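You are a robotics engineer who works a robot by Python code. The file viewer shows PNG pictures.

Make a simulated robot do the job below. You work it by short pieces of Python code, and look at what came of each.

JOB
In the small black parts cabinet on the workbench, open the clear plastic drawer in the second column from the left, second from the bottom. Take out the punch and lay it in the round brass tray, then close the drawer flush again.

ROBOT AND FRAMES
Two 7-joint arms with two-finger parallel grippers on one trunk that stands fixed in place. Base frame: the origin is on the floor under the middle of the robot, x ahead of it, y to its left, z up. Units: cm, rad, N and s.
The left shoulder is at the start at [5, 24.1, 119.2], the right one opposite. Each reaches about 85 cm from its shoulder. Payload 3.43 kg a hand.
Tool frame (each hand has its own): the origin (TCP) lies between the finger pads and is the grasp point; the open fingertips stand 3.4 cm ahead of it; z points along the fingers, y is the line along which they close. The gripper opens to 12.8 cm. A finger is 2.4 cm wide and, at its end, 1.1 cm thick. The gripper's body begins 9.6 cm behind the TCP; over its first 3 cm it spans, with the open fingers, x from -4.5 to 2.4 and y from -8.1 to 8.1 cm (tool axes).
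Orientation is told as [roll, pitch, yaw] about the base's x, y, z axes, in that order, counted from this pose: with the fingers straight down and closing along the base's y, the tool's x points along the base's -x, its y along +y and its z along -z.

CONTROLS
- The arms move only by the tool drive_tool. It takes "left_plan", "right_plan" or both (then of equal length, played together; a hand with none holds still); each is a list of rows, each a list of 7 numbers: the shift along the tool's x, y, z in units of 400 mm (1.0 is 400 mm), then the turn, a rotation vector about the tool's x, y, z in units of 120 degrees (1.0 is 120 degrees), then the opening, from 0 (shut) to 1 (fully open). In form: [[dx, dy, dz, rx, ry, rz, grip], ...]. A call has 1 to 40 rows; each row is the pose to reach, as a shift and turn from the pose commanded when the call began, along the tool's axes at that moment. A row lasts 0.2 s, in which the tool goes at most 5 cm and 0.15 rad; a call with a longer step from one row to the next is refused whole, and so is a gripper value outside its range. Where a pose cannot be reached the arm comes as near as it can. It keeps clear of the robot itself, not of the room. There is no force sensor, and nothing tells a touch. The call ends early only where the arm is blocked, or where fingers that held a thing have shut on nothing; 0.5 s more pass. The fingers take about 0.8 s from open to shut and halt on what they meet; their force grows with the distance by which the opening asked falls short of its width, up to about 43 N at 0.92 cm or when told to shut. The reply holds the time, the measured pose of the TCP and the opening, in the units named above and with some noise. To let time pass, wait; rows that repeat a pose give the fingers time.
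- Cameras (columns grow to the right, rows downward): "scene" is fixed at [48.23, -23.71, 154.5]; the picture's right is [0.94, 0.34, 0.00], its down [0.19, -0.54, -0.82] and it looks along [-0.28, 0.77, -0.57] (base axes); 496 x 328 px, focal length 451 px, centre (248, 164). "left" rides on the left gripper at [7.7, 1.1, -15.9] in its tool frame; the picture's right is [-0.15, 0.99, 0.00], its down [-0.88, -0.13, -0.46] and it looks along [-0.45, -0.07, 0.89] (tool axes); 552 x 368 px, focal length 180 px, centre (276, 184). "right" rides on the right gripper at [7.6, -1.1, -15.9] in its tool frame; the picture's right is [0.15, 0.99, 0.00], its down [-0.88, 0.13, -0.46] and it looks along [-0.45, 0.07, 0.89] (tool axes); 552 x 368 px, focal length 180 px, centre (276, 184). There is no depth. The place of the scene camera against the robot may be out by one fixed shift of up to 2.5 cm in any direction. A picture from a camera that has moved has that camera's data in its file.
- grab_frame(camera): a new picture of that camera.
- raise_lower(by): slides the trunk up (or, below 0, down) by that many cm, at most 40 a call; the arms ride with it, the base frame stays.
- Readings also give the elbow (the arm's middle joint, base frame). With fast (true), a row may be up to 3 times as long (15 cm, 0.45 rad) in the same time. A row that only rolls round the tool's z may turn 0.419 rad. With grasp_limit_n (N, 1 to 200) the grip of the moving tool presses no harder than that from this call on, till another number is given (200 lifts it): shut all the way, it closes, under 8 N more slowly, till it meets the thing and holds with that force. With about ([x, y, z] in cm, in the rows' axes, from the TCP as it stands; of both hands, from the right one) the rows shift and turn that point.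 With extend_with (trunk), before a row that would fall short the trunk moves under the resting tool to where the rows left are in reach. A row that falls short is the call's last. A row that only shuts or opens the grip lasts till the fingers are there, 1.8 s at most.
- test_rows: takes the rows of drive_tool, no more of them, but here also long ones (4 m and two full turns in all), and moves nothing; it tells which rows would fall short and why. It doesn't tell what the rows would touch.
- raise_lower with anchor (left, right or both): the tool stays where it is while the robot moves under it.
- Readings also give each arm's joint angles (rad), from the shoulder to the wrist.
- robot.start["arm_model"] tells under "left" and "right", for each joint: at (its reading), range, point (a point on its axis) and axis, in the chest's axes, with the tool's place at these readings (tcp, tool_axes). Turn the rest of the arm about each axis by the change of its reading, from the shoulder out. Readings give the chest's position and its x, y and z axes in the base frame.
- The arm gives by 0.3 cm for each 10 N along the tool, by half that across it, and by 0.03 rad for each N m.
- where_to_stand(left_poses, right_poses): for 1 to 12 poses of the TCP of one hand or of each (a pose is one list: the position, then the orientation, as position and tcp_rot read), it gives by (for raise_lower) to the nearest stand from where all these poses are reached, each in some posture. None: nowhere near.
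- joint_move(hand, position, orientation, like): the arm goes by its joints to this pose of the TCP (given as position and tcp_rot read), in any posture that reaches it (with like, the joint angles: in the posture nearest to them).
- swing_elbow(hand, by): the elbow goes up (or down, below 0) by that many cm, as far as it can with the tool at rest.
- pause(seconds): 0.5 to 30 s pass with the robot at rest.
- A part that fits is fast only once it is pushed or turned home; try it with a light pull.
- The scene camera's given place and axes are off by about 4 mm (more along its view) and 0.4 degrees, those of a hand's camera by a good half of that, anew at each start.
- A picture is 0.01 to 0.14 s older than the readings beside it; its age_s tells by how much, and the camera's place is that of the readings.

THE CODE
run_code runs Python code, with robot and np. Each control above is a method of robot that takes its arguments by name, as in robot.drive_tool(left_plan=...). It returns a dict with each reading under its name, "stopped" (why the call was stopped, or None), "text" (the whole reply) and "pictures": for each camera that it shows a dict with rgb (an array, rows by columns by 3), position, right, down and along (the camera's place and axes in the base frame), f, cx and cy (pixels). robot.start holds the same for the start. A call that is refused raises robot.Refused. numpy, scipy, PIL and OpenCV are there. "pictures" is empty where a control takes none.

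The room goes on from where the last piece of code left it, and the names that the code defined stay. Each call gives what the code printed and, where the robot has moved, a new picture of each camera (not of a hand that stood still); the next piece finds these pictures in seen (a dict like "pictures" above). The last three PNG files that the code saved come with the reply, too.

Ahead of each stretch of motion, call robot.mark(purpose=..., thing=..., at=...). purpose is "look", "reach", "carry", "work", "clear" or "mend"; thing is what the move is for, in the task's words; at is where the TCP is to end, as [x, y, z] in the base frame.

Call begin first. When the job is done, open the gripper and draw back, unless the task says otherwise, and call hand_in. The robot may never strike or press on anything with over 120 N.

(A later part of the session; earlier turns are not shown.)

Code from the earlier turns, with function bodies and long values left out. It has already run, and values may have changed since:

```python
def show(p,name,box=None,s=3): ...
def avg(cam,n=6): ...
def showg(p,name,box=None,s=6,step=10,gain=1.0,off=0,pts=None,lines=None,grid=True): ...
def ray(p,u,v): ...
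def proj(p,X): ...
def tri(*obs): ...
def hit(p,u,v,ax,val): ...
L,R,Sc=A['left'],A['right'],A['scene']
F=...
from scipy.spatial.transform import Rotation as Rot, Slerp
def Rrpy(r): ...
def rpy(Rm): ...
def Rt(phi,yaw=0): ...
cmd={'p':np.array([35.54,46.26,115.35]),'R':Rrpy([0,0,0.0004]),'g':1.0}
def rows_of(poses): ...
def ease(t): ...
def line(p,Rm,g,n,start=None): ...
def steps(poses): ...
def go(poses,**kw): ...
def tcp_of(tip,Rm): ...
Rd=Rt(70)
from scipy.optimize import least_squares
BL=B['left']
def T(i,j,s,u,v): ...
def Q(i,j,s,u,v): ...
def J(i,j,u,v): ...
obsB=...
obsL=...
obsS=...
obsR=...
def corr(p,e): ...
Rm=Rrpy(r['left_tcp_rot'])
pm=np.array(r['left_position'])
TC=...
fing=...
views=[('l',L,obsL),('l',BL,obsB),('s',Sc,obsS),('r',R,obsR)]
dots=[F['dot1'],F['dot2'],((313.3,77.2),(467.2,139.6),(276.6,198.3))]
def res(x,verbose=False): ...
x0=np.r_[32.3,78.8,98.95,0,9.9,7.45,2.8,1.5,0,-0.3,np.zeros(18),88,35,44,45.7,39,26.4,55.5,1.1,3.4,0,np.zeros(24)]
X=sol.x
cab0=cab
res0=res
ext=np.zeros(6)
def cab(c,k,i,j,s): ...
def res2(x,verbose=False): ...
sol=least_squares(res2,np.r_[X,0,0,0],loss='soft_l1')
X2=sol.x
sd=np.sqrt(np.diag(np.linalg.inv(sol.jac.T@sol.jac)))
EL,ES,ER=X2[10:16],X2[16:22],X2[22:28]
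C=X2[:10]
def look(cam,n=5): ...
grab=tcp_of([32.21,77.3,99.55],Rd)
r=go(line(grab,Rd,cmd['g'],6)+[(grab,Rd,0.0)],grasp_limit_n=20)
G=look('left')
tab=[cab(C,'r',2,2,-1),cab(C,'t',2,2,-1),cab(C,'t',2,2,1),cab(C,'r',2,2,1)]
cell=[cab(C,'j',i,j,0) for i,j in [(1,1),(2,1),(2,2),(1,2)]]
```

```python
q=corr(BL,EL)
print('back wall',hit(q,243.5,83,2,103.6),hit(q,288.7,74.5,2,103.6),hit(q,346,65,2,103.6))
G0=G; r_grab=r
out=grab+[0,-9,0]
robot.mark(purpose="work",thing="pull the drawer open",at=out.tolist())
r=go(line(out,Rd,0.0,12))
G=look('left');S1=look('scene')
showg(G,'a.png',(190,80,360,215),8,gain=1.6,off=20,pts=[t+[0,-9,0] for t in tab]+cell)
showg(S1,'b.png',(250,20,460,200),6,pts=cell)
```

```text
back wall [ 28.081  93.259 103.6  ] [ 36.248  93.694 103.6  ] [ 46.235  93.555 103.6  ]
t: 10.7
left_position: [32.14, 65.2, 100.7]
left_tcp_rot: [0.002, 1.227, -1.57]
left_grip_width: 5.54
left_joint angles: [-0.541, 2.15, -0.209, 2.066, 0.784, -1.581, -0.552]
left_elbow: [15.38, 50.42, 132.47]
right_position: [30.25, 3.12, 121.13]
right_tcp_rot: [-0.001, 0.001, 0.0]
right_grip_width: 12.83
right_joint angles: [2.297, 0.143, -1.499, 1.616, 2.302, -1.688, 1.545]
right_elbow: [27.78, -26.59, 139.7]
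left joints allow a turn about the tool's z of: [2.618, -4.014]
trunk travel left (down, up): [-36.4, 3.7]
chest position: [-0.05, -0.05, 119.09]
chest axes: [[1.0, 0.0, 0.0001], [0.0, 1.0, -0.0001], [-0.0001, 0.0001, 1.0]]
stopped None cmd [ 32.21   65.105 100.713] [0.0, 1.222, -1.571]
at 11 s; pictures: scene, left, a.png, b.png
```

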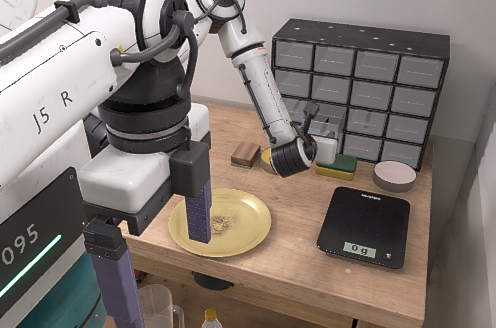

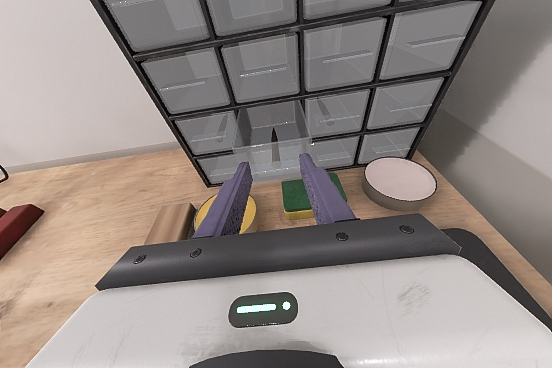

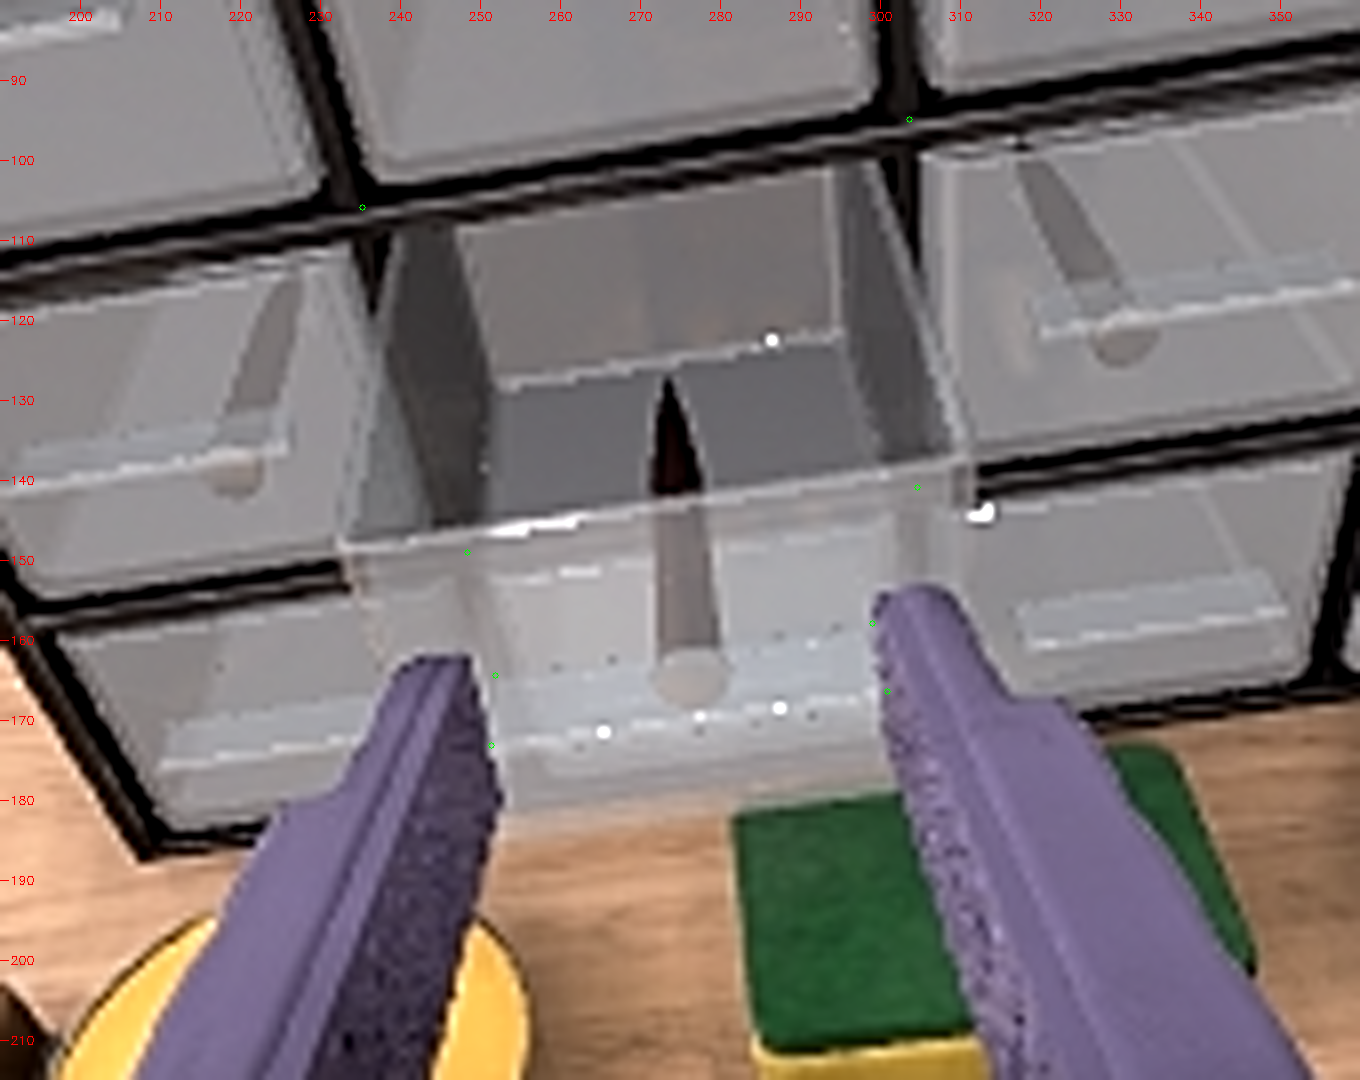

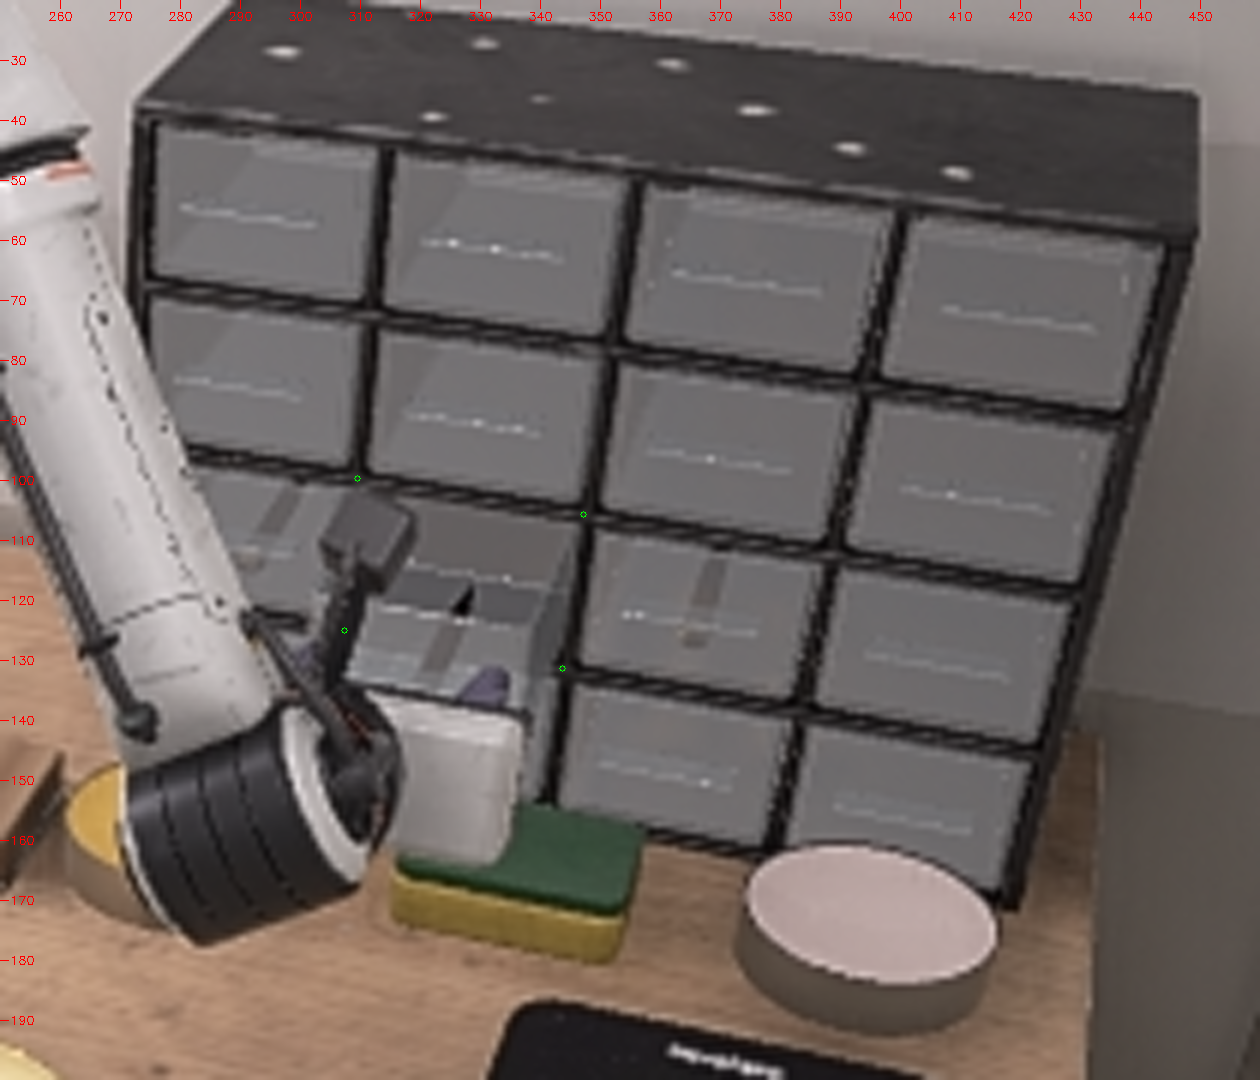

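```python
def refit(p,ob,sp=0.06,sr=0.003):
    f=lambda e: np.r_[np.ravel([proj(corr(p,e),cab(C,*o[:4]))-o[4:] for o in ob])/0.5,e[:3]/sp,e[3:]/sr]
    s=least_squares(f,np.zeros(6));print('refit',s.x,np.abs(s.fun[:-6]*0.5).max());return corr(p,s.x)
G1=refit(G,[T(3,2,-1,320,121.5),T(3,2,1,360,115.5),T(1,2,1,226,135.8),T(3,1,-1,318.7,160.5),T(3,1,1,351,156),T(1,1,-1,210,175.8),J(1,2,234.6,107),J(2,2,302.7,96.3)])
for z in [96.3,96.5,96.7]:
    print(z,'back',hit(G1,251.7,128.5,2,z),hit(G1,295.3,121.7,2,z),hit(S1,330,115.7,2,z))
for z in [96.9,97.1,97.3]:
    print(z,'tip',hit(G1,273.5,126.5,2,z),hit(S1,328.6,117.3,2,z),'head',hit(G1,276.3,164.7,2,z),'w',hit(G1,272,158,2,z),hit(G1,279.8,157,2,z),'headw',hit(G1,271.4,165,2,z),hit(G1,281.2,164,2,z))
print('front top',hit(G1,232.3,148,1,68.95),hit(G1,311.5,136.8,1,68.95))
print('front bottom',hit(G1,270,181.5,1,68.95))
Lc=corr(L,EL);Sc2=corr(Sc,ES);Rc=corr(R,ER)
print('col3 head',tri((Lc,456.5,144.5),(Sc2,365.3,125.9),(Rc,546,216.5),(G1,330.5,122.7)))
print('col1 head',tri((Lc,498.5,11.5),(Sc2,291.5,113),(G1,219.3,139.2)))
print('cab top',hit(Sc2,272.3,37,1,77.9),hit(Sc2,449.5,58.5,1,77.9),hit(Sc2,449.8,35.7,2,118.3),hit(Sc2,419.5,171.5,1,77.9))
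print('tray',tri((Lc,238,36.5),(Rc,439,96.5),(Sc2,218.5,225)),tri((Lc,242,45.5),(Rc,437,104)),tri((Lc,246.5,31),(Rc,447,96)))
```

```text
refit [ 0.032 -0.032 -0.052  0.002  0.001  0.002] 0.4459307849878087
96.3 back [27.952 84.183 96.3  ] [36.296 84.233 96.3  ] [32.052 84.338 96.3  ]
96.5 back [28.015 83.812 96.5  ] [36.261 83.862 96.5  ] [32.108 83.967 96.5  ]
96.7 back [28.078 83.442 96.7  ] [36.225 83.491 96.7  ] [32.165 83.597 96.7  ]
96.9 tip [32.174 82.596 96.9  ] [32.056 82.233 96.9  ] head [32.122 72.005 96.9  ] w [31.572 73.629 96.9  ] [32.723 73.605 96.9  ] headw [31.43  72.086 96.9  ] [32.814 72.009 96.9  ]
97.1 tip [32.188 82.231 97.1  ] [32.113 81.866 97.1  ] head [32.136 71.77  97.1  ] w [31.593 73.374 97.1  ] [32.73  73.351 97.1  ] headw [31.453 71.85  97.1  ] [32.82  71.774 97.1  ]
97.3 tip [32.202 81.866 97.3  ] [32.169 81.499 97.3  ] head [32.151 71.535 97.3  ] w [31.614 73.119 97.3  ] [32.737 73.096 97.3  ] headw [31.476 71.614 97.3  ] [32.826 71.539 97.3  ]
front top [ 27.998  68.95  102.641] [ 36.425  68.95  102.59 ]
front bottom [31.131 68.95  96.845]
col3 head (array([41.85, 80.44, 97.27]), [[-0.3, -0.5], [0.2, -0.2], [-0.2, -0.2], [0.4, -0.4]])
col1 head (array([22.46, 80.65, 97.15]), [[0.1, -0.3], [0.3, 0.1], [-0.3, -0.1]])
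cab top [ 17.25   77.9   118.022] [ 56.843  77.9   118.05 ] [ 56.832  92.565 118.3  ] [56.853 77.9   88.433]
tray (array([17.75, 41.8 , 88.74]), [[-0.4, -0.7], [1.0, 0.2], [0.2, 1.0]]) (array([19.3 , 42.23, 88.44]), [[0.0, 0.4], [0.2, -0.2]]) (array([17.3 , 43.57, 88.54]), [[0.0, 0.3], [0.2, -0.2]])
at 11 s; pictures: none, as the robot has not moved
```

```python
out=grab+[0,-11.3,0]
robot.mark(purpose="work",thing="pull the drawer open",at=out.tolist())
r=go(line(out,Rd,0.0,5),grasp_limit_n=14)
G=look('left');S2=look('scene')
showg(G,'a.png',(190,80,360,215),8,gain=1.6,off=20,pts=[t+[0,-11.3,0] for t in tab]+cell)
showg(S2,'b.png',(250,20,460,200),6,pts=cell)
```

```text
t: 12.1
left_position: [32.17, 62.7, 100.67]
left_tcp_rot: [0.002, 1.227, -1.57]
left_grip_width: 5.54
left_joint angles: [-0.59, 2.162, -0.134, 2.114, 0.815, -1.649, -0.517]
left_elbow: [15.94, 50.14, 132.45]
right_position: [30.24, 3.12, 121.14]
right_tcp_rot: [-0.001, 0.001, 0.0]
right_grip_width: 12.83
right_joint angles: [2.297, 0.143, -1.499, 1.616, 2.302, -1.688, 1.545]
right_elbow: [27.78, -26.59, 139.7]
left joints allow a turn about the tool's z of: [2.618, -4.014]
trunk travel left (down, up): [-36.4, 3.7]
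chest position: [-0.06, -0.04, 119.09]
chest axes: [[1.0, 0.0, 0.0002], [0.0, 1.0, -0.0001], [-0.0002, 0.0001, 1.0]]
stopped None cmd [ 32.21   62.805 100.713] [0.0, 1.222, -1.571]
at 12 s; pictures: scene, left, a.png, b.png
```

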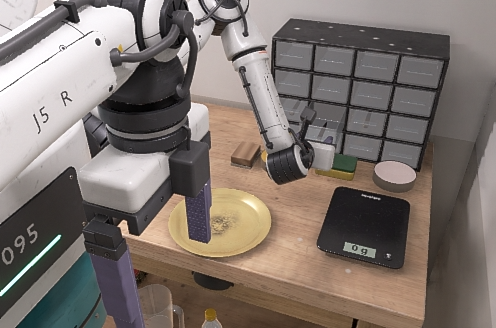

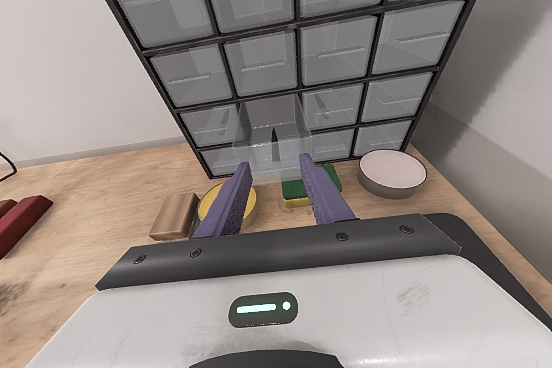

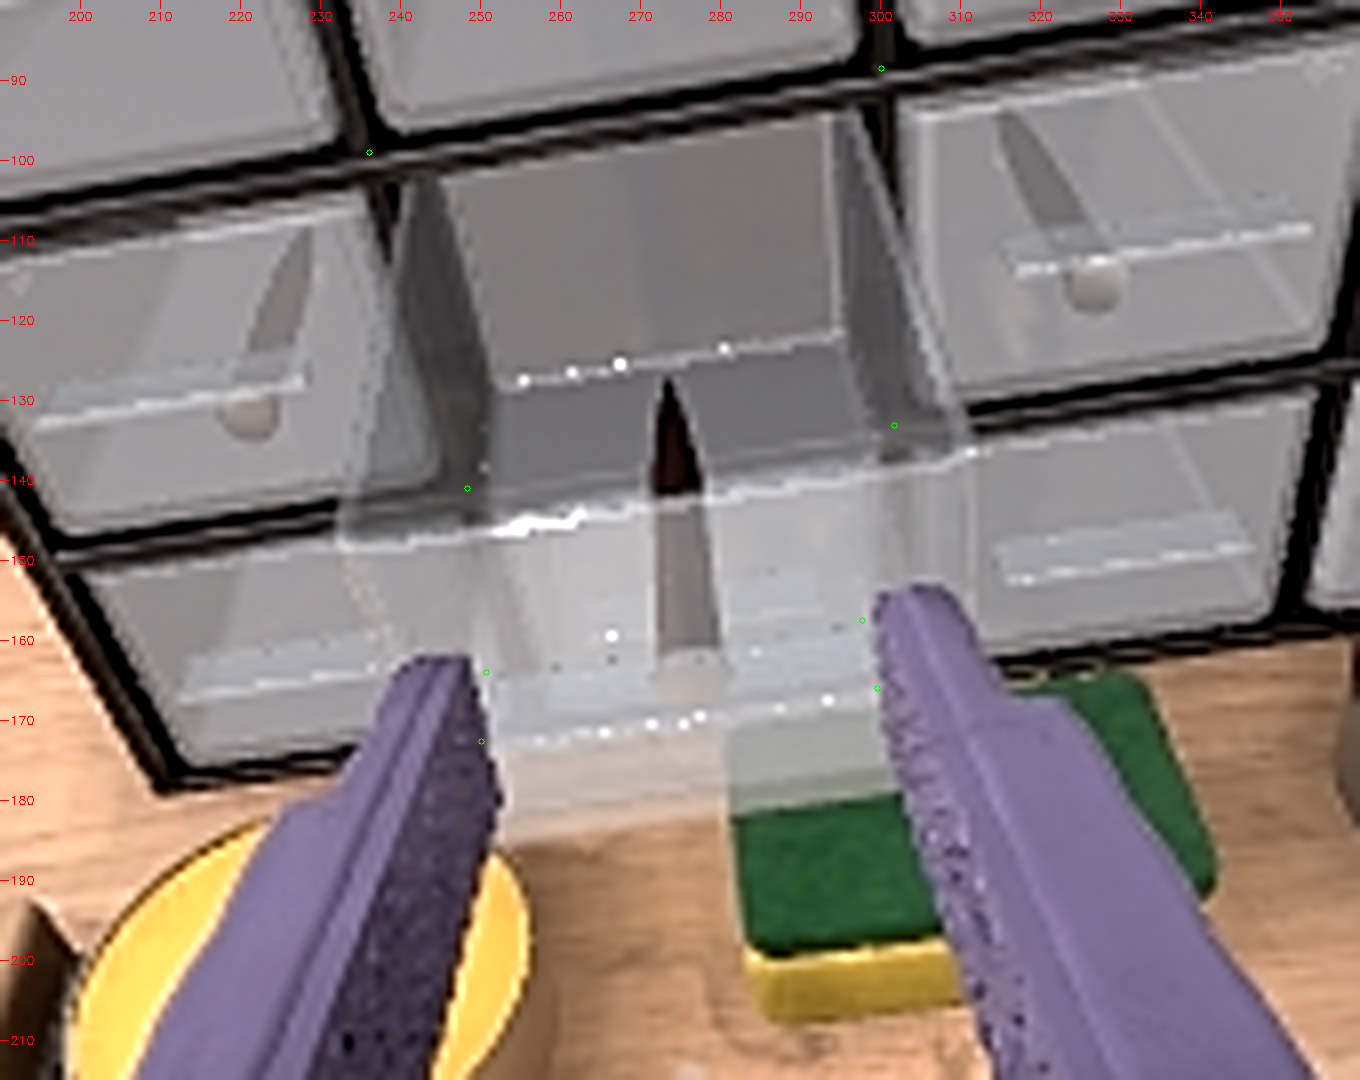

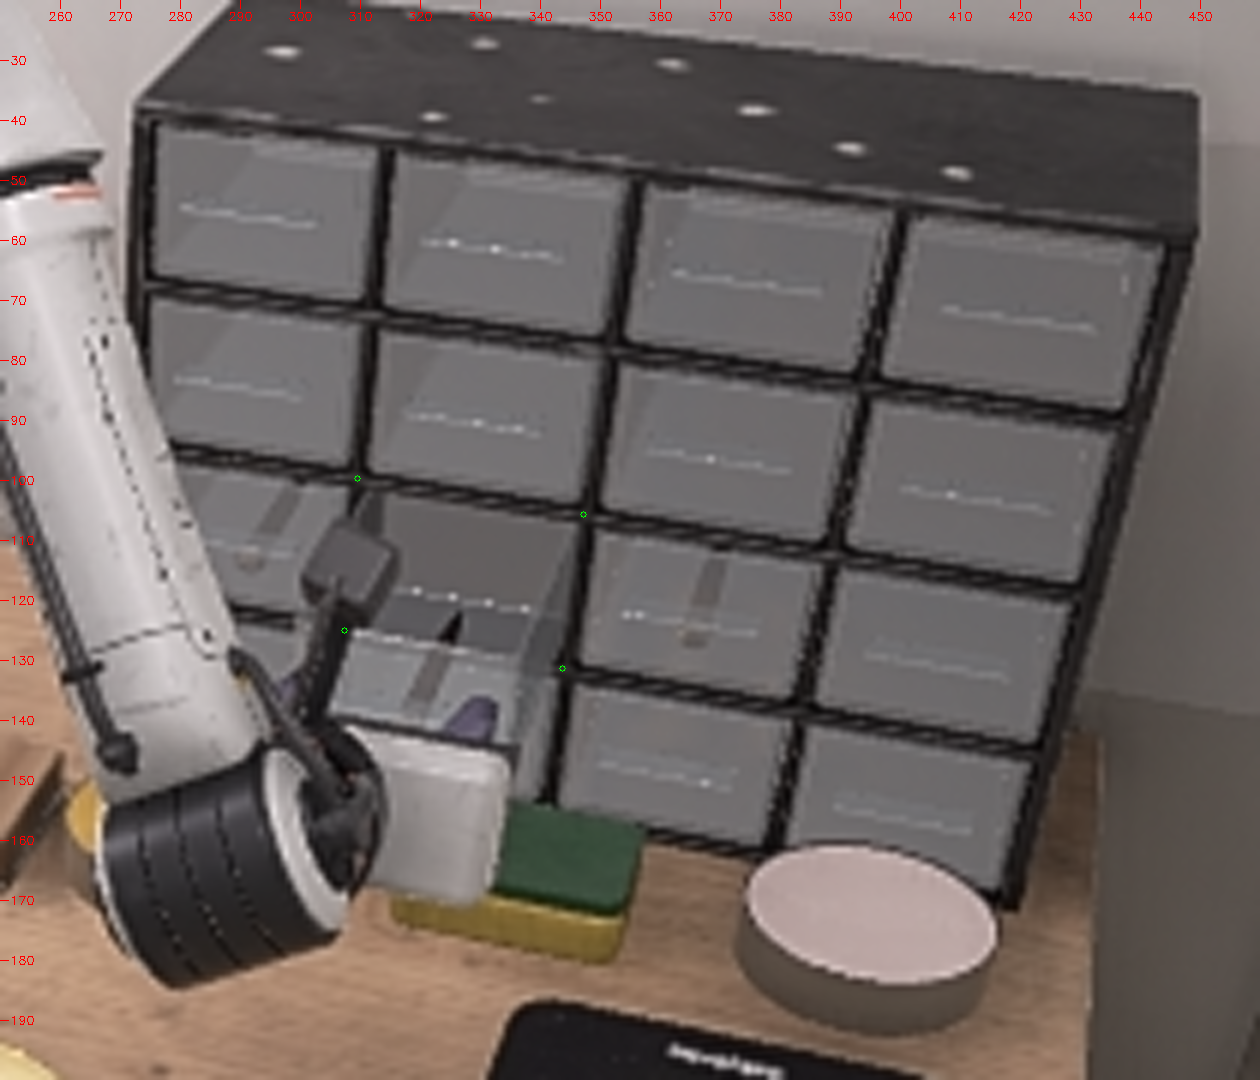

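```python
from scipy.interpolate import CubicSpline, PchipInterpolator
TCc=corr(TC,EL)
print('finger outer',[hit(TCc,u,v,0,1.15) for u,v in [(309,154),(316,167.5),(322.5,167.5),(340,193),(353,215)]])
G2=G;r_open=r
def curve(W,n,ramp=0.3):
    # W rows: tip x,y,z, tilt, yaw, opening cm
    W=np.array(W,float)
    d=np.sqrt((np.diff(W[:,:3],axis=0)**2).sum(1)+(0.25**2)*(np.diff(W[:,3:5],axis=0)**2).sum(1))
    s=np.r_[0,np.cumsum(d)]/d.sum();f=PchipInterpolator(s,W)
    t=np.linspace(0,1,1001);v=np.minimum(1,np.minimum(t,1-t)/ramp);v=np.sin(v*np.pi/2);c=np.cumsum(v);c=(c-c[0])/(c[-1]-c[0])
    o=[]
    for i in range(1,n+1):
        w=f(np.interp(i/n,t,c));Rm=Rt(w[3],w[4]);o.append((tcp_of(w[:3],Rm),Rm,w[5]/12.8))
    return o
W=[[32.21,66.0,99.55,70,0,6.6],[32.2,64.4,100.7,68,0,6.6],[32.2,64.1,103.8,58,0,6.2],[32.2,66.5,105.6,42,0,4.5],[32.2,70,105.3,29,0,3.0],[32.2,71.5,103.8,25,0,2.7]]
pl=curve(W,15);print(steps(pl));print(robot.test_rows(left_plan=rows_of(pl))['text'])
robot.mark(purpose="reach",thing="punch in the open drawer",at=tcp_of([32.2,73.7,97.2],Rt(25)).tolist())
r=go([(cmd['p'],cmd['R'],6.6/12.8)]+pl)
H=look('left');S3=look('scene')
dr=[[28,77.9,102.6],[28,66.55,102.6],[36.42,66.55,102.6],[36.42,77.9,102.6]]
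showg(H,'a.png',(180,70,370,230),7,gain=1.6,off=20,pts=dr+cell+[[32.14,69.3,97.15],[32.19,79.7,97.15]])
showg(S3,'b.png',(250,20,460,200),6,pts=cell)
```

```text
finger outer [array([1.15 , 3.924, 2.975]), array([ 1.15 ,  3.907, -0.963]), array([ 1.15 ,  4.442, -1.156]), array([ 1.15 ,  4.549, -5.695]), array([ 1.15 ,  4.501, -8.068])]
(np.float64(1.5177058805675814), 0.09026733071848604)
every row is in reach
t: 16.2
left_position: [32.22, 70.02, 106.99]
left_tcp_rot: [0.002, 0.435, -1.574]
left_grip_width: 3.05
left_joint angles: [0.236, 2.053, -0.469, 1.569, 1.607, -1.312, -1.693]
left_elbow: [3.85, 51.79, 132.97]
right_position: [30.26, 3.12, 121.13]
right_tcp_rot: [0.001, 0.001, 0.0]
right_grip_width: 12.83
right_joint angles: [2.295, 0.143, -1.499, 1.618, 2.3, -1.686, 1.546]
right_elbow: [28.06, -26.54, 140.05]
left joints allow a turn about the tool's z of: [1.222, -4.712]
trunk travel left (down, up): [-36.4, 3.7]
chest position: [-0.04, -0.04, 119.14]
chest axes: [[1.0, 0.0, 0.0], [0.0, 1.0, -0.0001], [0.0, 0.0001, 1.0]]
stopped None cmd [ 32.2    70.063 106.881] [0.0, 0.436, -1.571]
at 16 s; pictures: scene, left, a.png, b.png
```

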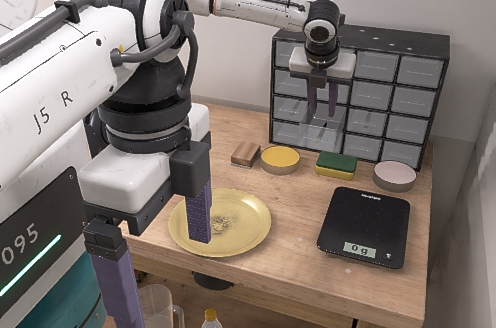

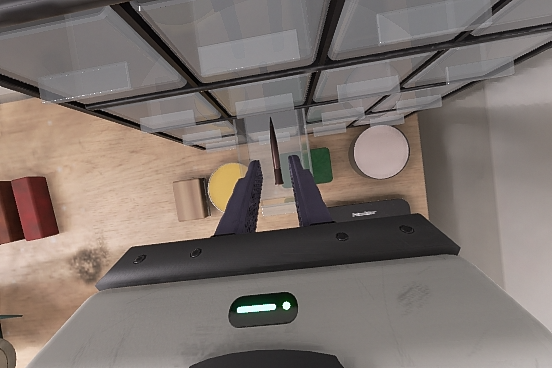

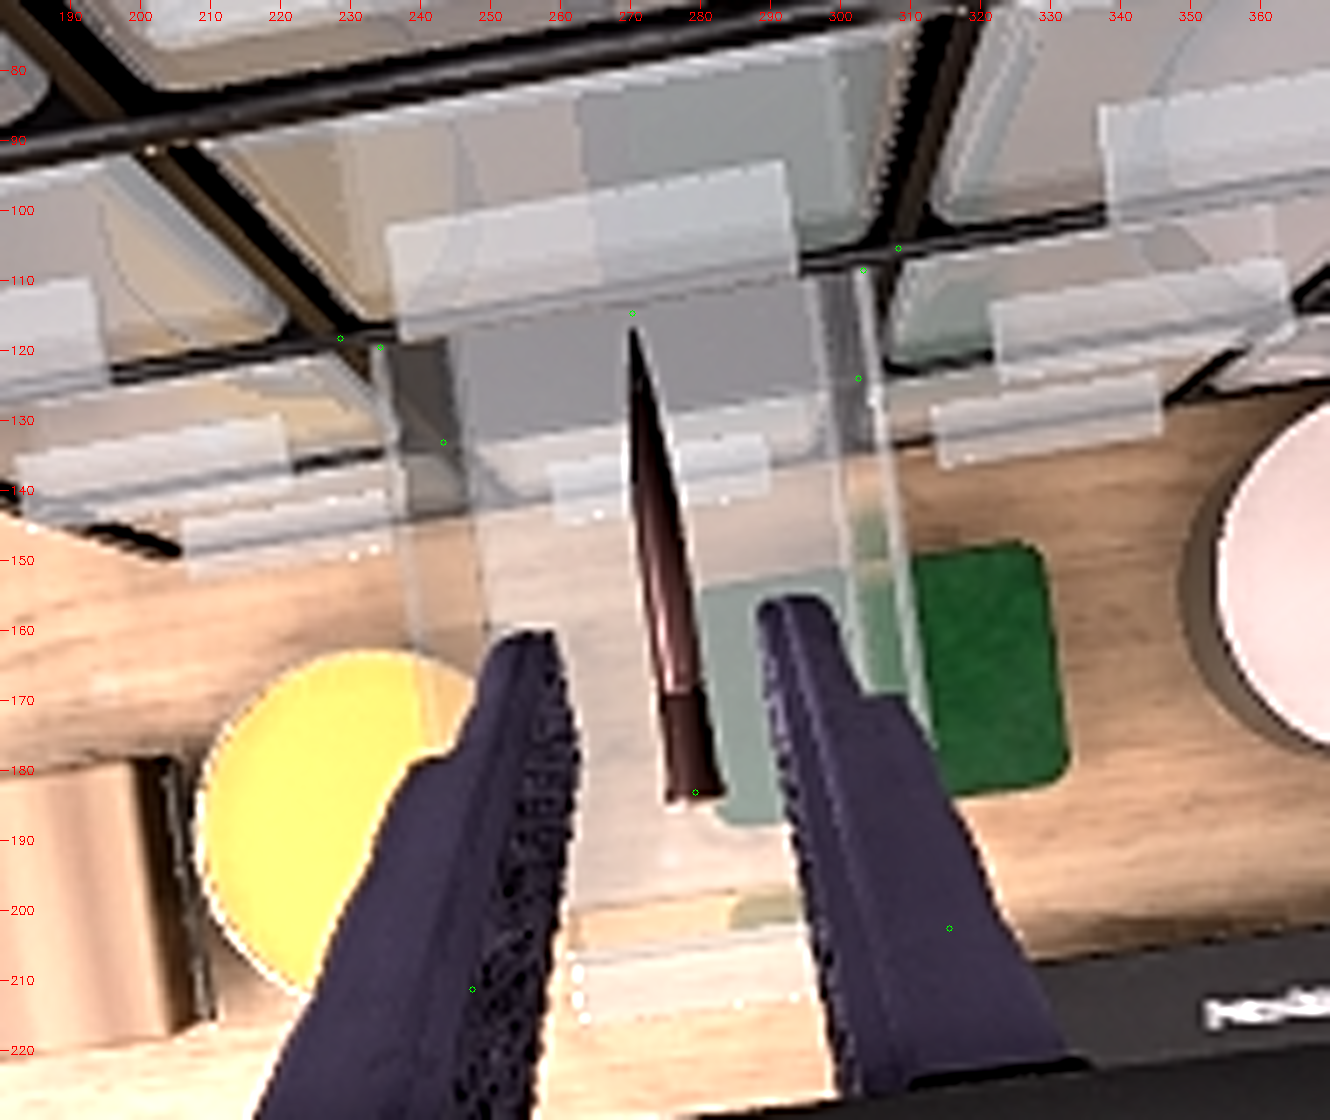

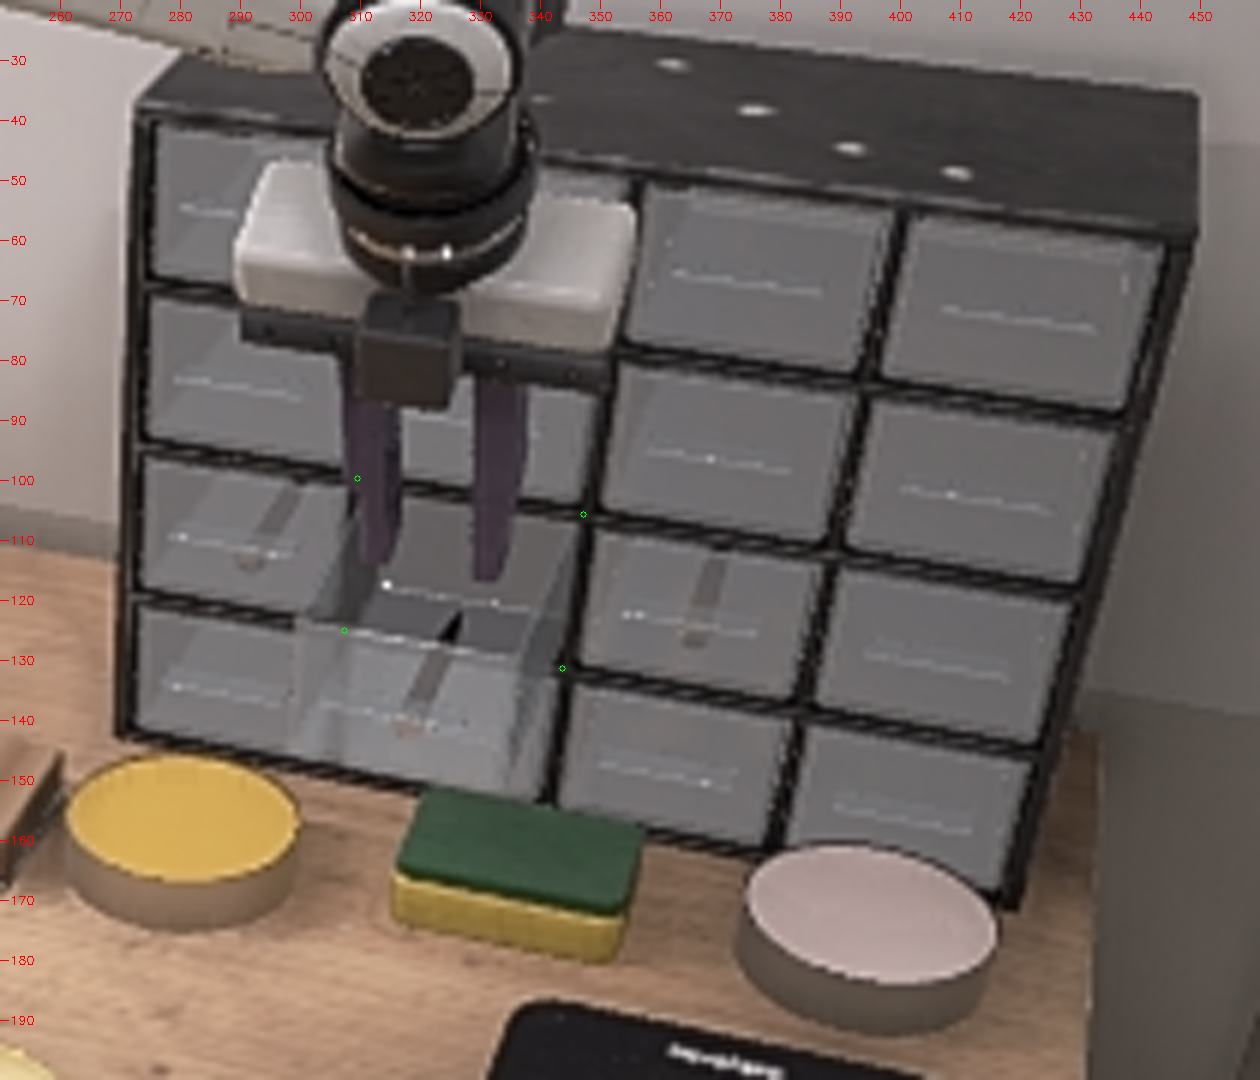

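```python
H1=refit(H,[T(2,3,-1,236.8,118.3),T(2,3,1,294,109),Q(2,3,-1,235.3,102.2),Q(2,3,1,291.7,93),Q(3,3,-1,337,85.3),T(3,3,-1,338.3,102),Q(1,3,1,193.2,109.7),T(1,3,1,195.7,125),Q(3,2,-1,321.5,113.3),T(3,2,-1,323,124.5),Q(3,2,1,363.5,106.7),Q(1,2,1,220,129.3),Q(1,2,-1,182.5,135),Q(2,1,-1,258.6,136.2),Q(2,1,1,289.3,131.7),T(2,1,-1,259.6,144.7),T(2,1,1,290.3,140.2),Q(3,1,-1,313,128),T(3,1,-1,314.2,136.7),T(3,1,1,346.3,131.7)])
G2=refit(G,[T(3,2,-1,316.7,113.8),T(3,2,1,354,108.3),T(1,2,1,228.3,127.5),T(1,2,-1,194.2,133),T(3,1,-1,315.7,152.6),T(3,1,1,346.7,148.3),T(1,1,-1,212.2,167.5),J(1,2,236,100.4),J(2,2,300,90.2),J(3,1,356,125.6)])
print('tip',tri((H1,270.3,116.3),(G2,273.4,126.5),(S3,326.6,121.5)))
print('head',tri((H1,279.2,184.3),(G2,276.3,164.7),(S3,317.6,141)))
for uv in [(270,137),(276.5,137),(272.2,155),(279,154),(274.2,169),(281,168),(275,184.3),(283.5,183.3)]: print(hit(H1,*uv,2,97.2))
print('tab',hit(H1,263,216,2,100),hit(H1,262,207.5,2,100))
print('front top',tri((G2,232.3,148),(S3,299,123)),hit(S3,336,129.3,1,66.55),hit(G2,311.5,136.8,1,66.55))
print('side wall', hit(H1,305,127,2,102.6),hit(H1,311.5,168,2,102.6),hit(H1,236,133,2,102.6),hit(H1,241,172,2,102.6))
showg(H1,'a.png',(240,105,320,225),9,gain=1.3,off=0,step=5)
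```

```text
refit [ 0.009 -0.041 -0.052  0.     0.001  0.   ] 0.5051919189327805
refit [-0.017 -0.016 -0.096  0.003  0.001  0.001] 2.649483287549515
tip (array([32.18, 79.51, 97.21]), [[-0.1, 0.1], [-0.3, 0.7], [0.4, -0.4]])
head (array([32.16, 69.2 , 97.22]), [[0.1, -0.0], [-0.4, 0.4], [0.3, -0.2]])
[31.735 76.476 97.2  ]
[32.709 76.33  97.2  ]
[31.695 73.747 97.2  ]
[32.738 73.749 97.2  ]
[31.708 71.606 97.2  ]
[32.753 71.613 97.2  ]
[31.511 69.281 97.2  ]
[32.816 69.259 97.2  ]
tab [ 29.454  65.244 100.   ] [ 29.48   66.435 100.   ]
front top (array([ 27.52,  68.14, 101.7 ]), [[-0.5, -0.5], [0.1, 0.3]]) [ 36.45   66.55  102.739] [ 36.503  66.55  102.618]
side wall [ 36.382  75.786 102.6  ] [ 36.519  70.823 102.6  ] [ 27.99   76.336 102.6  ] [ 27.919  71.53  102.6  ]
at 16 s; pictures: a.png
```

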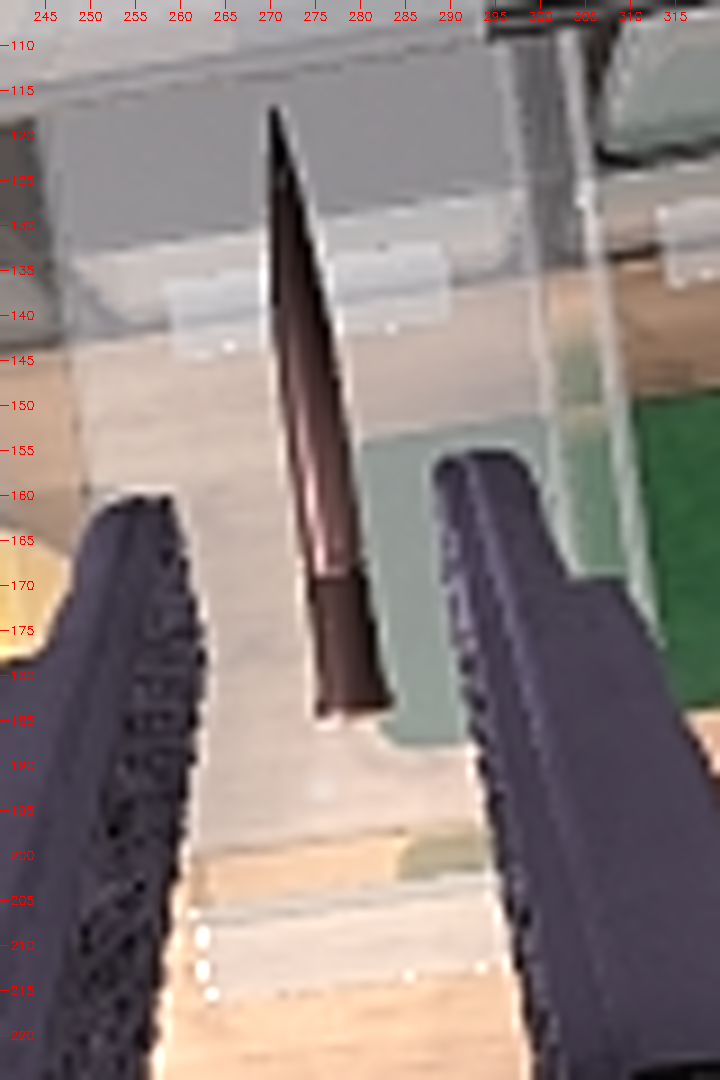

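```python
print('lens px',proj(Sc2,L['position']))
for uv in [(267,13),(272,24.5),(286.5,17),(282,4),(283,1)]:
    P=hit(Sc2,*uv,1,47.3);print(P,'tool x,z',35.54-P[0],115.35-P[2])
showg(Sc2,'a.png',(255,0,355,70),10,pts=[L['position']])
import matplotlib;matplotlib.use('Agg')
```

```text
lens px [280.043  23.561]
[ 25.66   47.3   132.828] tool x,z 9.880487597348395 -17.477569319124967
[ 26.563  47.3   131.063] tool x,z 8.976965224216261 -15.712949036406485
[ 28.951  47.3   132.525] tool x,z 6.58861386778262 -17.174534258886496
[ 28.114  47.3   134.477] tool x,z 7.425506295425738 -19.12746885131307
[ 28.258  47.3   134.952] tool x,z 7.282477485363465 -19.601798267536935
Traceback (most recent call last):
  File "code17", line 6, in <module>
    import matplotlib;matplotlib.use('Agg')
    ^^^^^^^^^^^^^^^^^
ModuleNotFoundError: No module named 'matplotlib'
at 16 s; pictures: a.png
```

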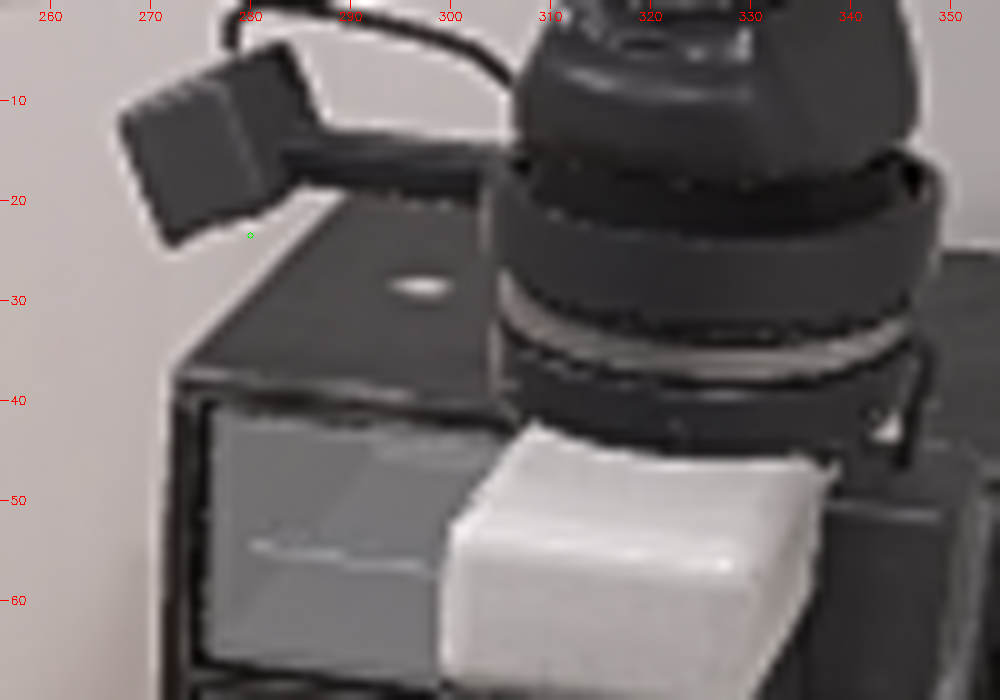

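```python
Rg=Rt(18);pg=tcp_of([32.2,73.5,97.08],Rg)
robot.mark(purpose="reach",thing="punch in the open drawer",at=pg.tolist())
r=go(line(pg,Rg,cmd['g'],8)+[(pg,Rg,0.0)],grasp_limit_n=25)
K=look('left');S4=look('scene')
showg(K,'a.png',(200,90,350,240),7,gain=1.4,off=10,pts=[[32.17,69.2,97.2],[32.19,79.55,97.2]])
showg(S4,'b.png',(280,90,370,170),11)
```

```text
t: 19.5
left_position: [32.2, 72.45, 100.4]
left_tcp_rot: [0.002, 0.315, -1.573]
left_grip_width: 0.97
left_joint angles: [0.192, 1.902, -0.499, 1.393, 1.642, -1.26, -1.827]
left_elbow: [4.94, 53.81, 128.38]
right_position: [30.26, 3.12, 121.13]
right_tcp_rot: [0.001, 0.001, 0.0]
right_grip_width: 12.83
right_joint angles: [2.295, 0.143, -1.499, 1.618, 2.302, -1.686, 1.546]
right_elbow: [28.09, -26.38, 139.67]
left joints allow a turn about the tool's z of: [1.047, -4.887]
trunk travel left (down, up): [-36.4, 3.7]
chest position: [-0.04, -0.05, 119.13]
chest axes: [[1.0, 0.0, 0.0], [0.0, 1.0, 0.0], [0.0, 0.0, 1.0]]
stopped None cmd [ 32.2    72.449 100.314] [0.0, 0.314, -1.571]
at 20 s; pictures: scene, left, a.png, b.png
```

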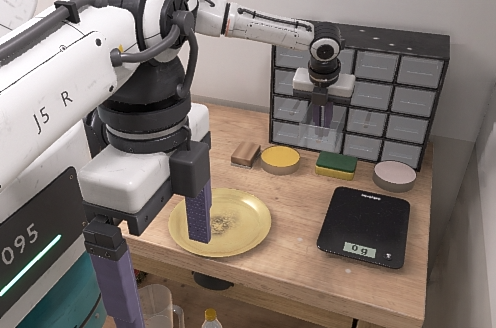

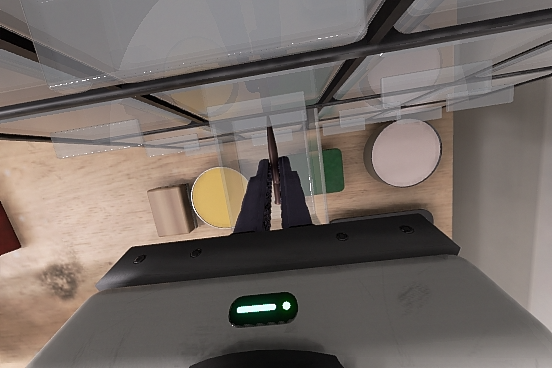

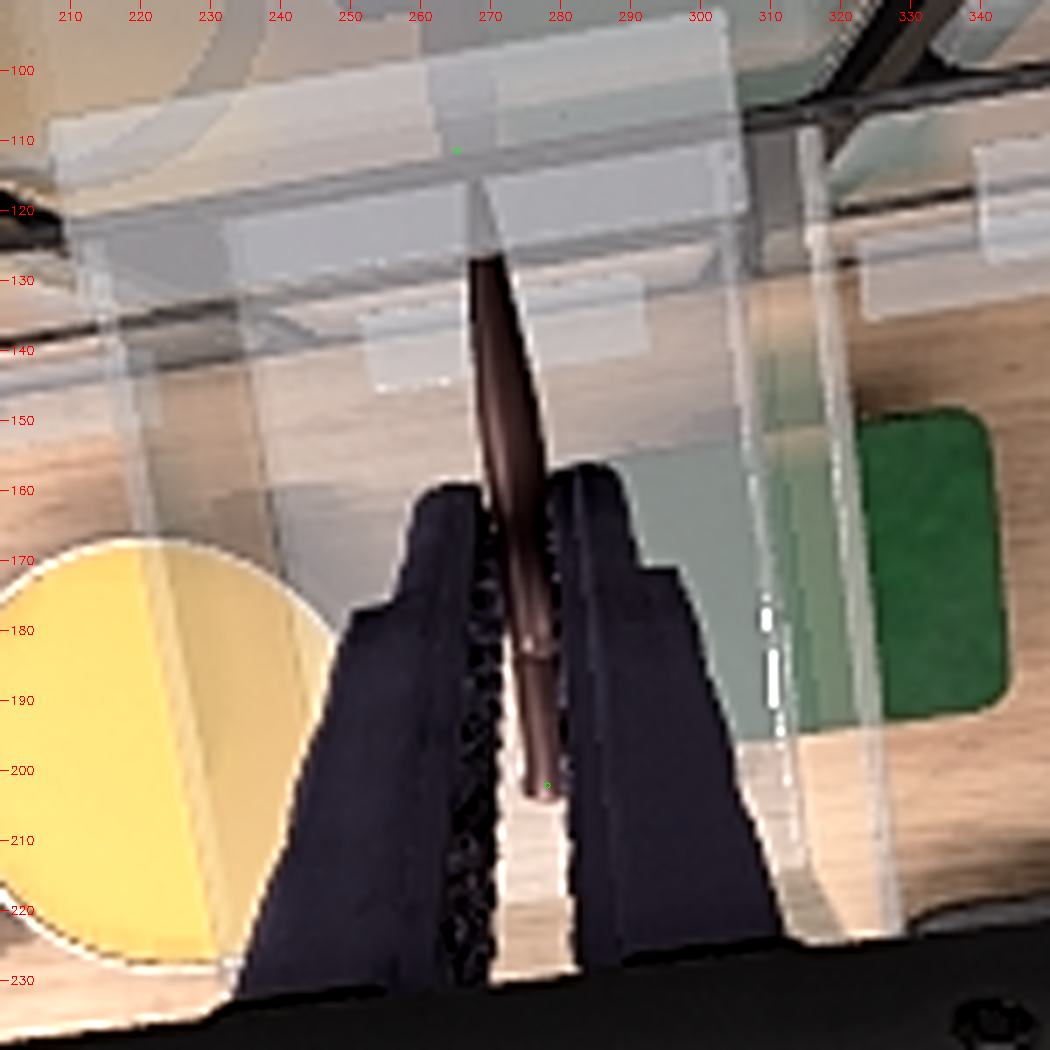

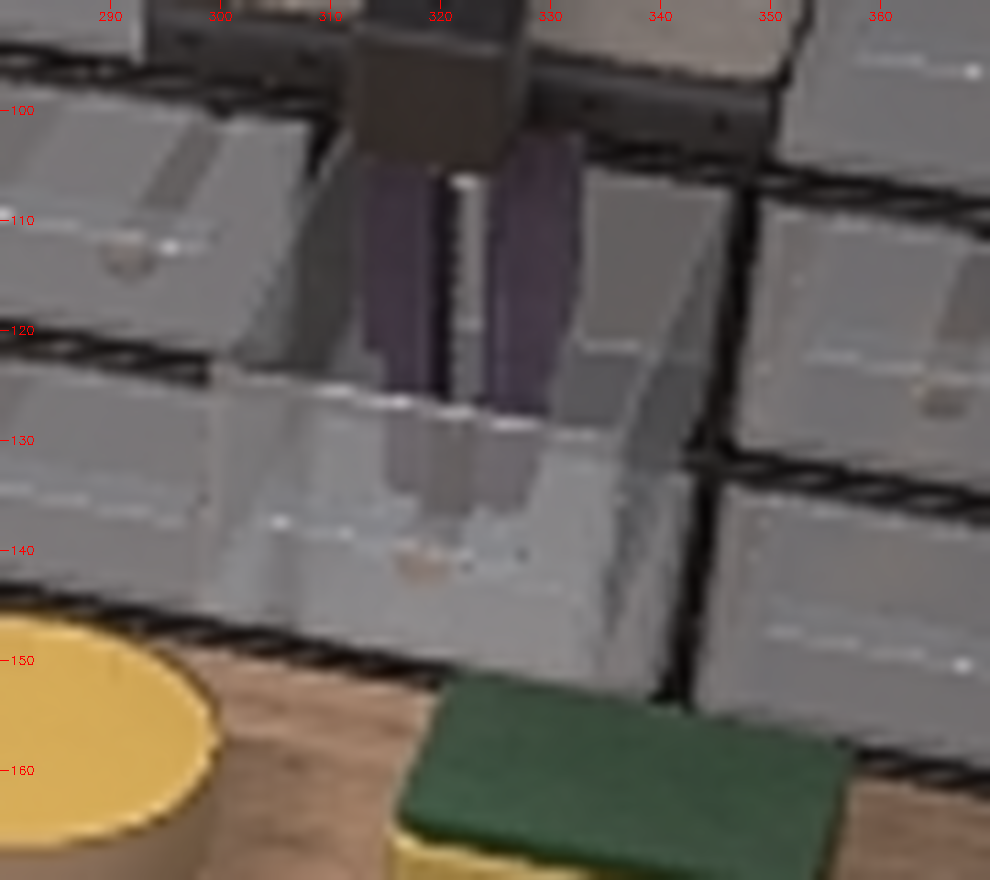

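```python
rim=[(Lc,[(181.5,15),(183,35),(188,53),(197,68),(210,84),(225,94),(247,99),(268,95),(285,83),(297,63),(303,40),(303.3,25),(299,3)]),
(Rc,[(399.5,110),(403,127),(415,139),(430,142.3),(450,138),(470,126),(487,107),(497,87),(500,70),(495,52),(482,41.5),(468,39.5),(448,44.5),(428,57.5),(413,74),(403,93)]),
(Sc2,[(168,222),(271.2,222),(220,188),(218,257),(250,194.5),(255,246),(180,243)])]
f=lambda x:[np.linalg.norm(hit(p,*uv,2,x[2])[:2]-x[:2])-x[3] for p,l in rim for uv in l]
s=least_squares(f,[18,42,90,11]);print('rim',s.x,np.abs(s.fun).max());TR=s.x
Rm=Rrpy(r['left_tcp_rot']);pm=np.array(r['left_position'])
pun=np.array([[32.2,y,97.2+sg*rr] for y,rr in [(69.1,.68),(69.1,0),(70,.55),(71,.55),(72,.55),(73,.55),(74,.55),(75,.55),(76,.55),(77,.45),(78,.3),(79.7,.08)] for sg in(-1,1)])
punT=(pun-pm)@Rm
camT=np.array([[9.1,1,-15.7],[10.1,1,-17.7],[7.5,1,-16],[2.4,0,-9.6],[4.2,0,-14]]);finT=np.array([[sx*1.25,0,z] for sx in(-1,1) for z in np.linspace(-9.6,3.4,14)]+[[-4.5,0,-9.6]])
boxes={'front':(66.45,66.75,96.3,102.7),'cab':(77.9,93,102.9,118.2),'tab':(76.4,78,106.9,107.3),'tab2':(76.4,78,114.2,114.6)}
def dist(P,b): return np.min(np.hypot(np.maximum(0,np.maximum(b[0]-P[:,1],P[:,1]-b[1])),np.maximum(0,np.maximum(b[2]-P[:,2],P[:,2]-b[3]))))
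def timed(W,T):
    W=np.array(W,float);T=np.array(T,float)
    f=PchipInterpolator(np.r_[-1,T,T[-1]+1],np.vstack([W[0],W,W[-1]]))
    o=[]
    for i in range(1,int(T[-1])+1):
        w=f(i);Rm=Rt(w[3],w[4]);o.append((tcp_of(w[:3],Rm),Rm,w[5]/12.8))
    return o
yawT=60
tipT=np.array([TR[0]+0.8*np.sin(np.radians(yawT))+0.3,TR[1]-0.8*np.cos(np.radians(yawT))+0.3])
W=[[32.2,73.5,97.08,18,0,0],[32.2,72.8,98.8,16,0,0],[32.2,72.2,101,9,0,0],[32.2,71.5,103,5,0,0],[32.2,69.8,104.6,5,0,0],[32.1,65.5,106.3,9,2,0],[29,56,105.8,16,20,0],[22,45.5,100,18,50,0],[*tipT,92.8,18,yawT,0]]
pl=timed(W,[0,3,6,8,10,13,17,22,27]);print(steps(pl))
for p,Rm,g in pl[:15]:
    print(np.round(p+3.4*Rm[:,2],1),{n:[round(float(dist(P@Rm.T+p,b)),1) for b in boxes.values()] for n,P in [('pun',punT),('cam',camT),('fin',finT)]})
Rq=Rt(18,yawT)
print(robot.test_rows(left_plan=rows_of(pl+[(tcp_of([*tipT,89],Rq),Rq,0)]))['text'])
```

```text
rim [17.651 42.974 89.564 10.941] 0.46500332161081737
(np.float64(3.0804578049106355), 0.12122431688389294)
[32.2 73.4 97.4] {'pun': [2.2, 5.2, 9.0, 16.3], 'cam': [9.2, 1.7, 5.7, 3.8], 'fin': [3.4, 4.7, 4.5, 7.1]}
[32.2 73.1 98.1] {'pun': [1.9, 4.6, 8.3, 15.6], 'cam': [9.8, 1.9, 6.2, 4.4], 'fin': [3.5, 4.8, 4.5, 6.8]}
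[32.2 72.8 98.8] {'pun': [1.6, 4.0, 7.7, 14.9], 'cam': [10.4, 2.2, 6.7, 4.8], 'fin': [3.5, 4.8, 4.4, 6.5]}
[32.2 72.6 99.5] {'pun': [1.4, 3.5, 7.1, 14.4], 'cam': [11.1, 2.3, 7.1, 4.9], 'fin': [3.7, 4.7, 4.3, 6.1]}
[ 32.2  72.4 100.2] {'pun': [1.2, 3.0, 6.6, 13.8], 'cam': [12.0, 2.6, 7.4, 4.3], 'fin': [3.8, 4.7, 4.0, 5.4]}
[ 32.2  72.2 101. ] {'pun': [1.0, 2.6, 5.9, 13.1], 'cam': [12.9, 3.1, 7.9, 3.9], 'fin': [3.9, 4.7, 3.8, 5.0]}
[ 32.2  71.9 102. ] {'pun': [0.7, 2.0, 5.2, 12.3], 'cam': [13.9, 3.8, 8.6, 3.6], 'fin': [3.8, 4.8, 3.8, 4.6]}
[ 32.2  71.5 103. ] {'pun': [0.7, 1.2, 4.4, 11.4], 'cam': [14.7, 4.5, 9.6, 4.0], 'fin': [3.5, 5.2, 4.0, 4.6]}
[ 32.2  70.8 103.9] {'pun': [1.5, 1.1, 3.9, 10.8], 'cam': [15.3, 5.5, 10.6, 5.0], 'fin': [3.0, 5.9, 4.6, 5.2]}
[ 32.2  69.8 104.6] {'pun': [2.0, 2.0, 3.6, 10.4], 'cam': [15.7, 6.3, 11.7, 6.2], 'fin': [2.5, 6.9, 5.5, 6.2]}
[ 32.2  68.6 105.3] {'pun': [2.5, 3.2, 3.3, 10.1], 'cam': [16.1, 7.4, 13.1, 7.8], 'fin': [2.6, 8.0, 6.7, 7.4]}
[ 32.2  67.2 106. ] {'pun': [2.8, 4.6, 3.7, 9.8], 'cam': [16.5, 8.9, 14.6, 9.7], 'fin': [3.2, 9.5, 8.0, 8.9]}
[ 32.1  65.5 106.3] {'pun': [2.9, 6.3, 5.0, 10.0], 'cam': [16.8, 10.5, 16.1, 11.7], 'fin': [3.8, 11.2, 9.7, 10.8]}
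[ 31.8  63.4 106.3] {'pun': [2.7, 8.3, 6.9, 11.0], 'cam': [17.1, 12.4, 17.8, 13.9], 'fin': [4.2, 13.2, 11.7, 13.0]}
[ 31.   61.  106.2] {'pun': [2.9, 10.8, 9.4, 12.6], 'cam': [17.7, 14.9, 20.0, 16.2], 'fin': [5.7, 15.7, 14.2, 15.6]}
every row is in reach
at 20 s; pictures: scene
```

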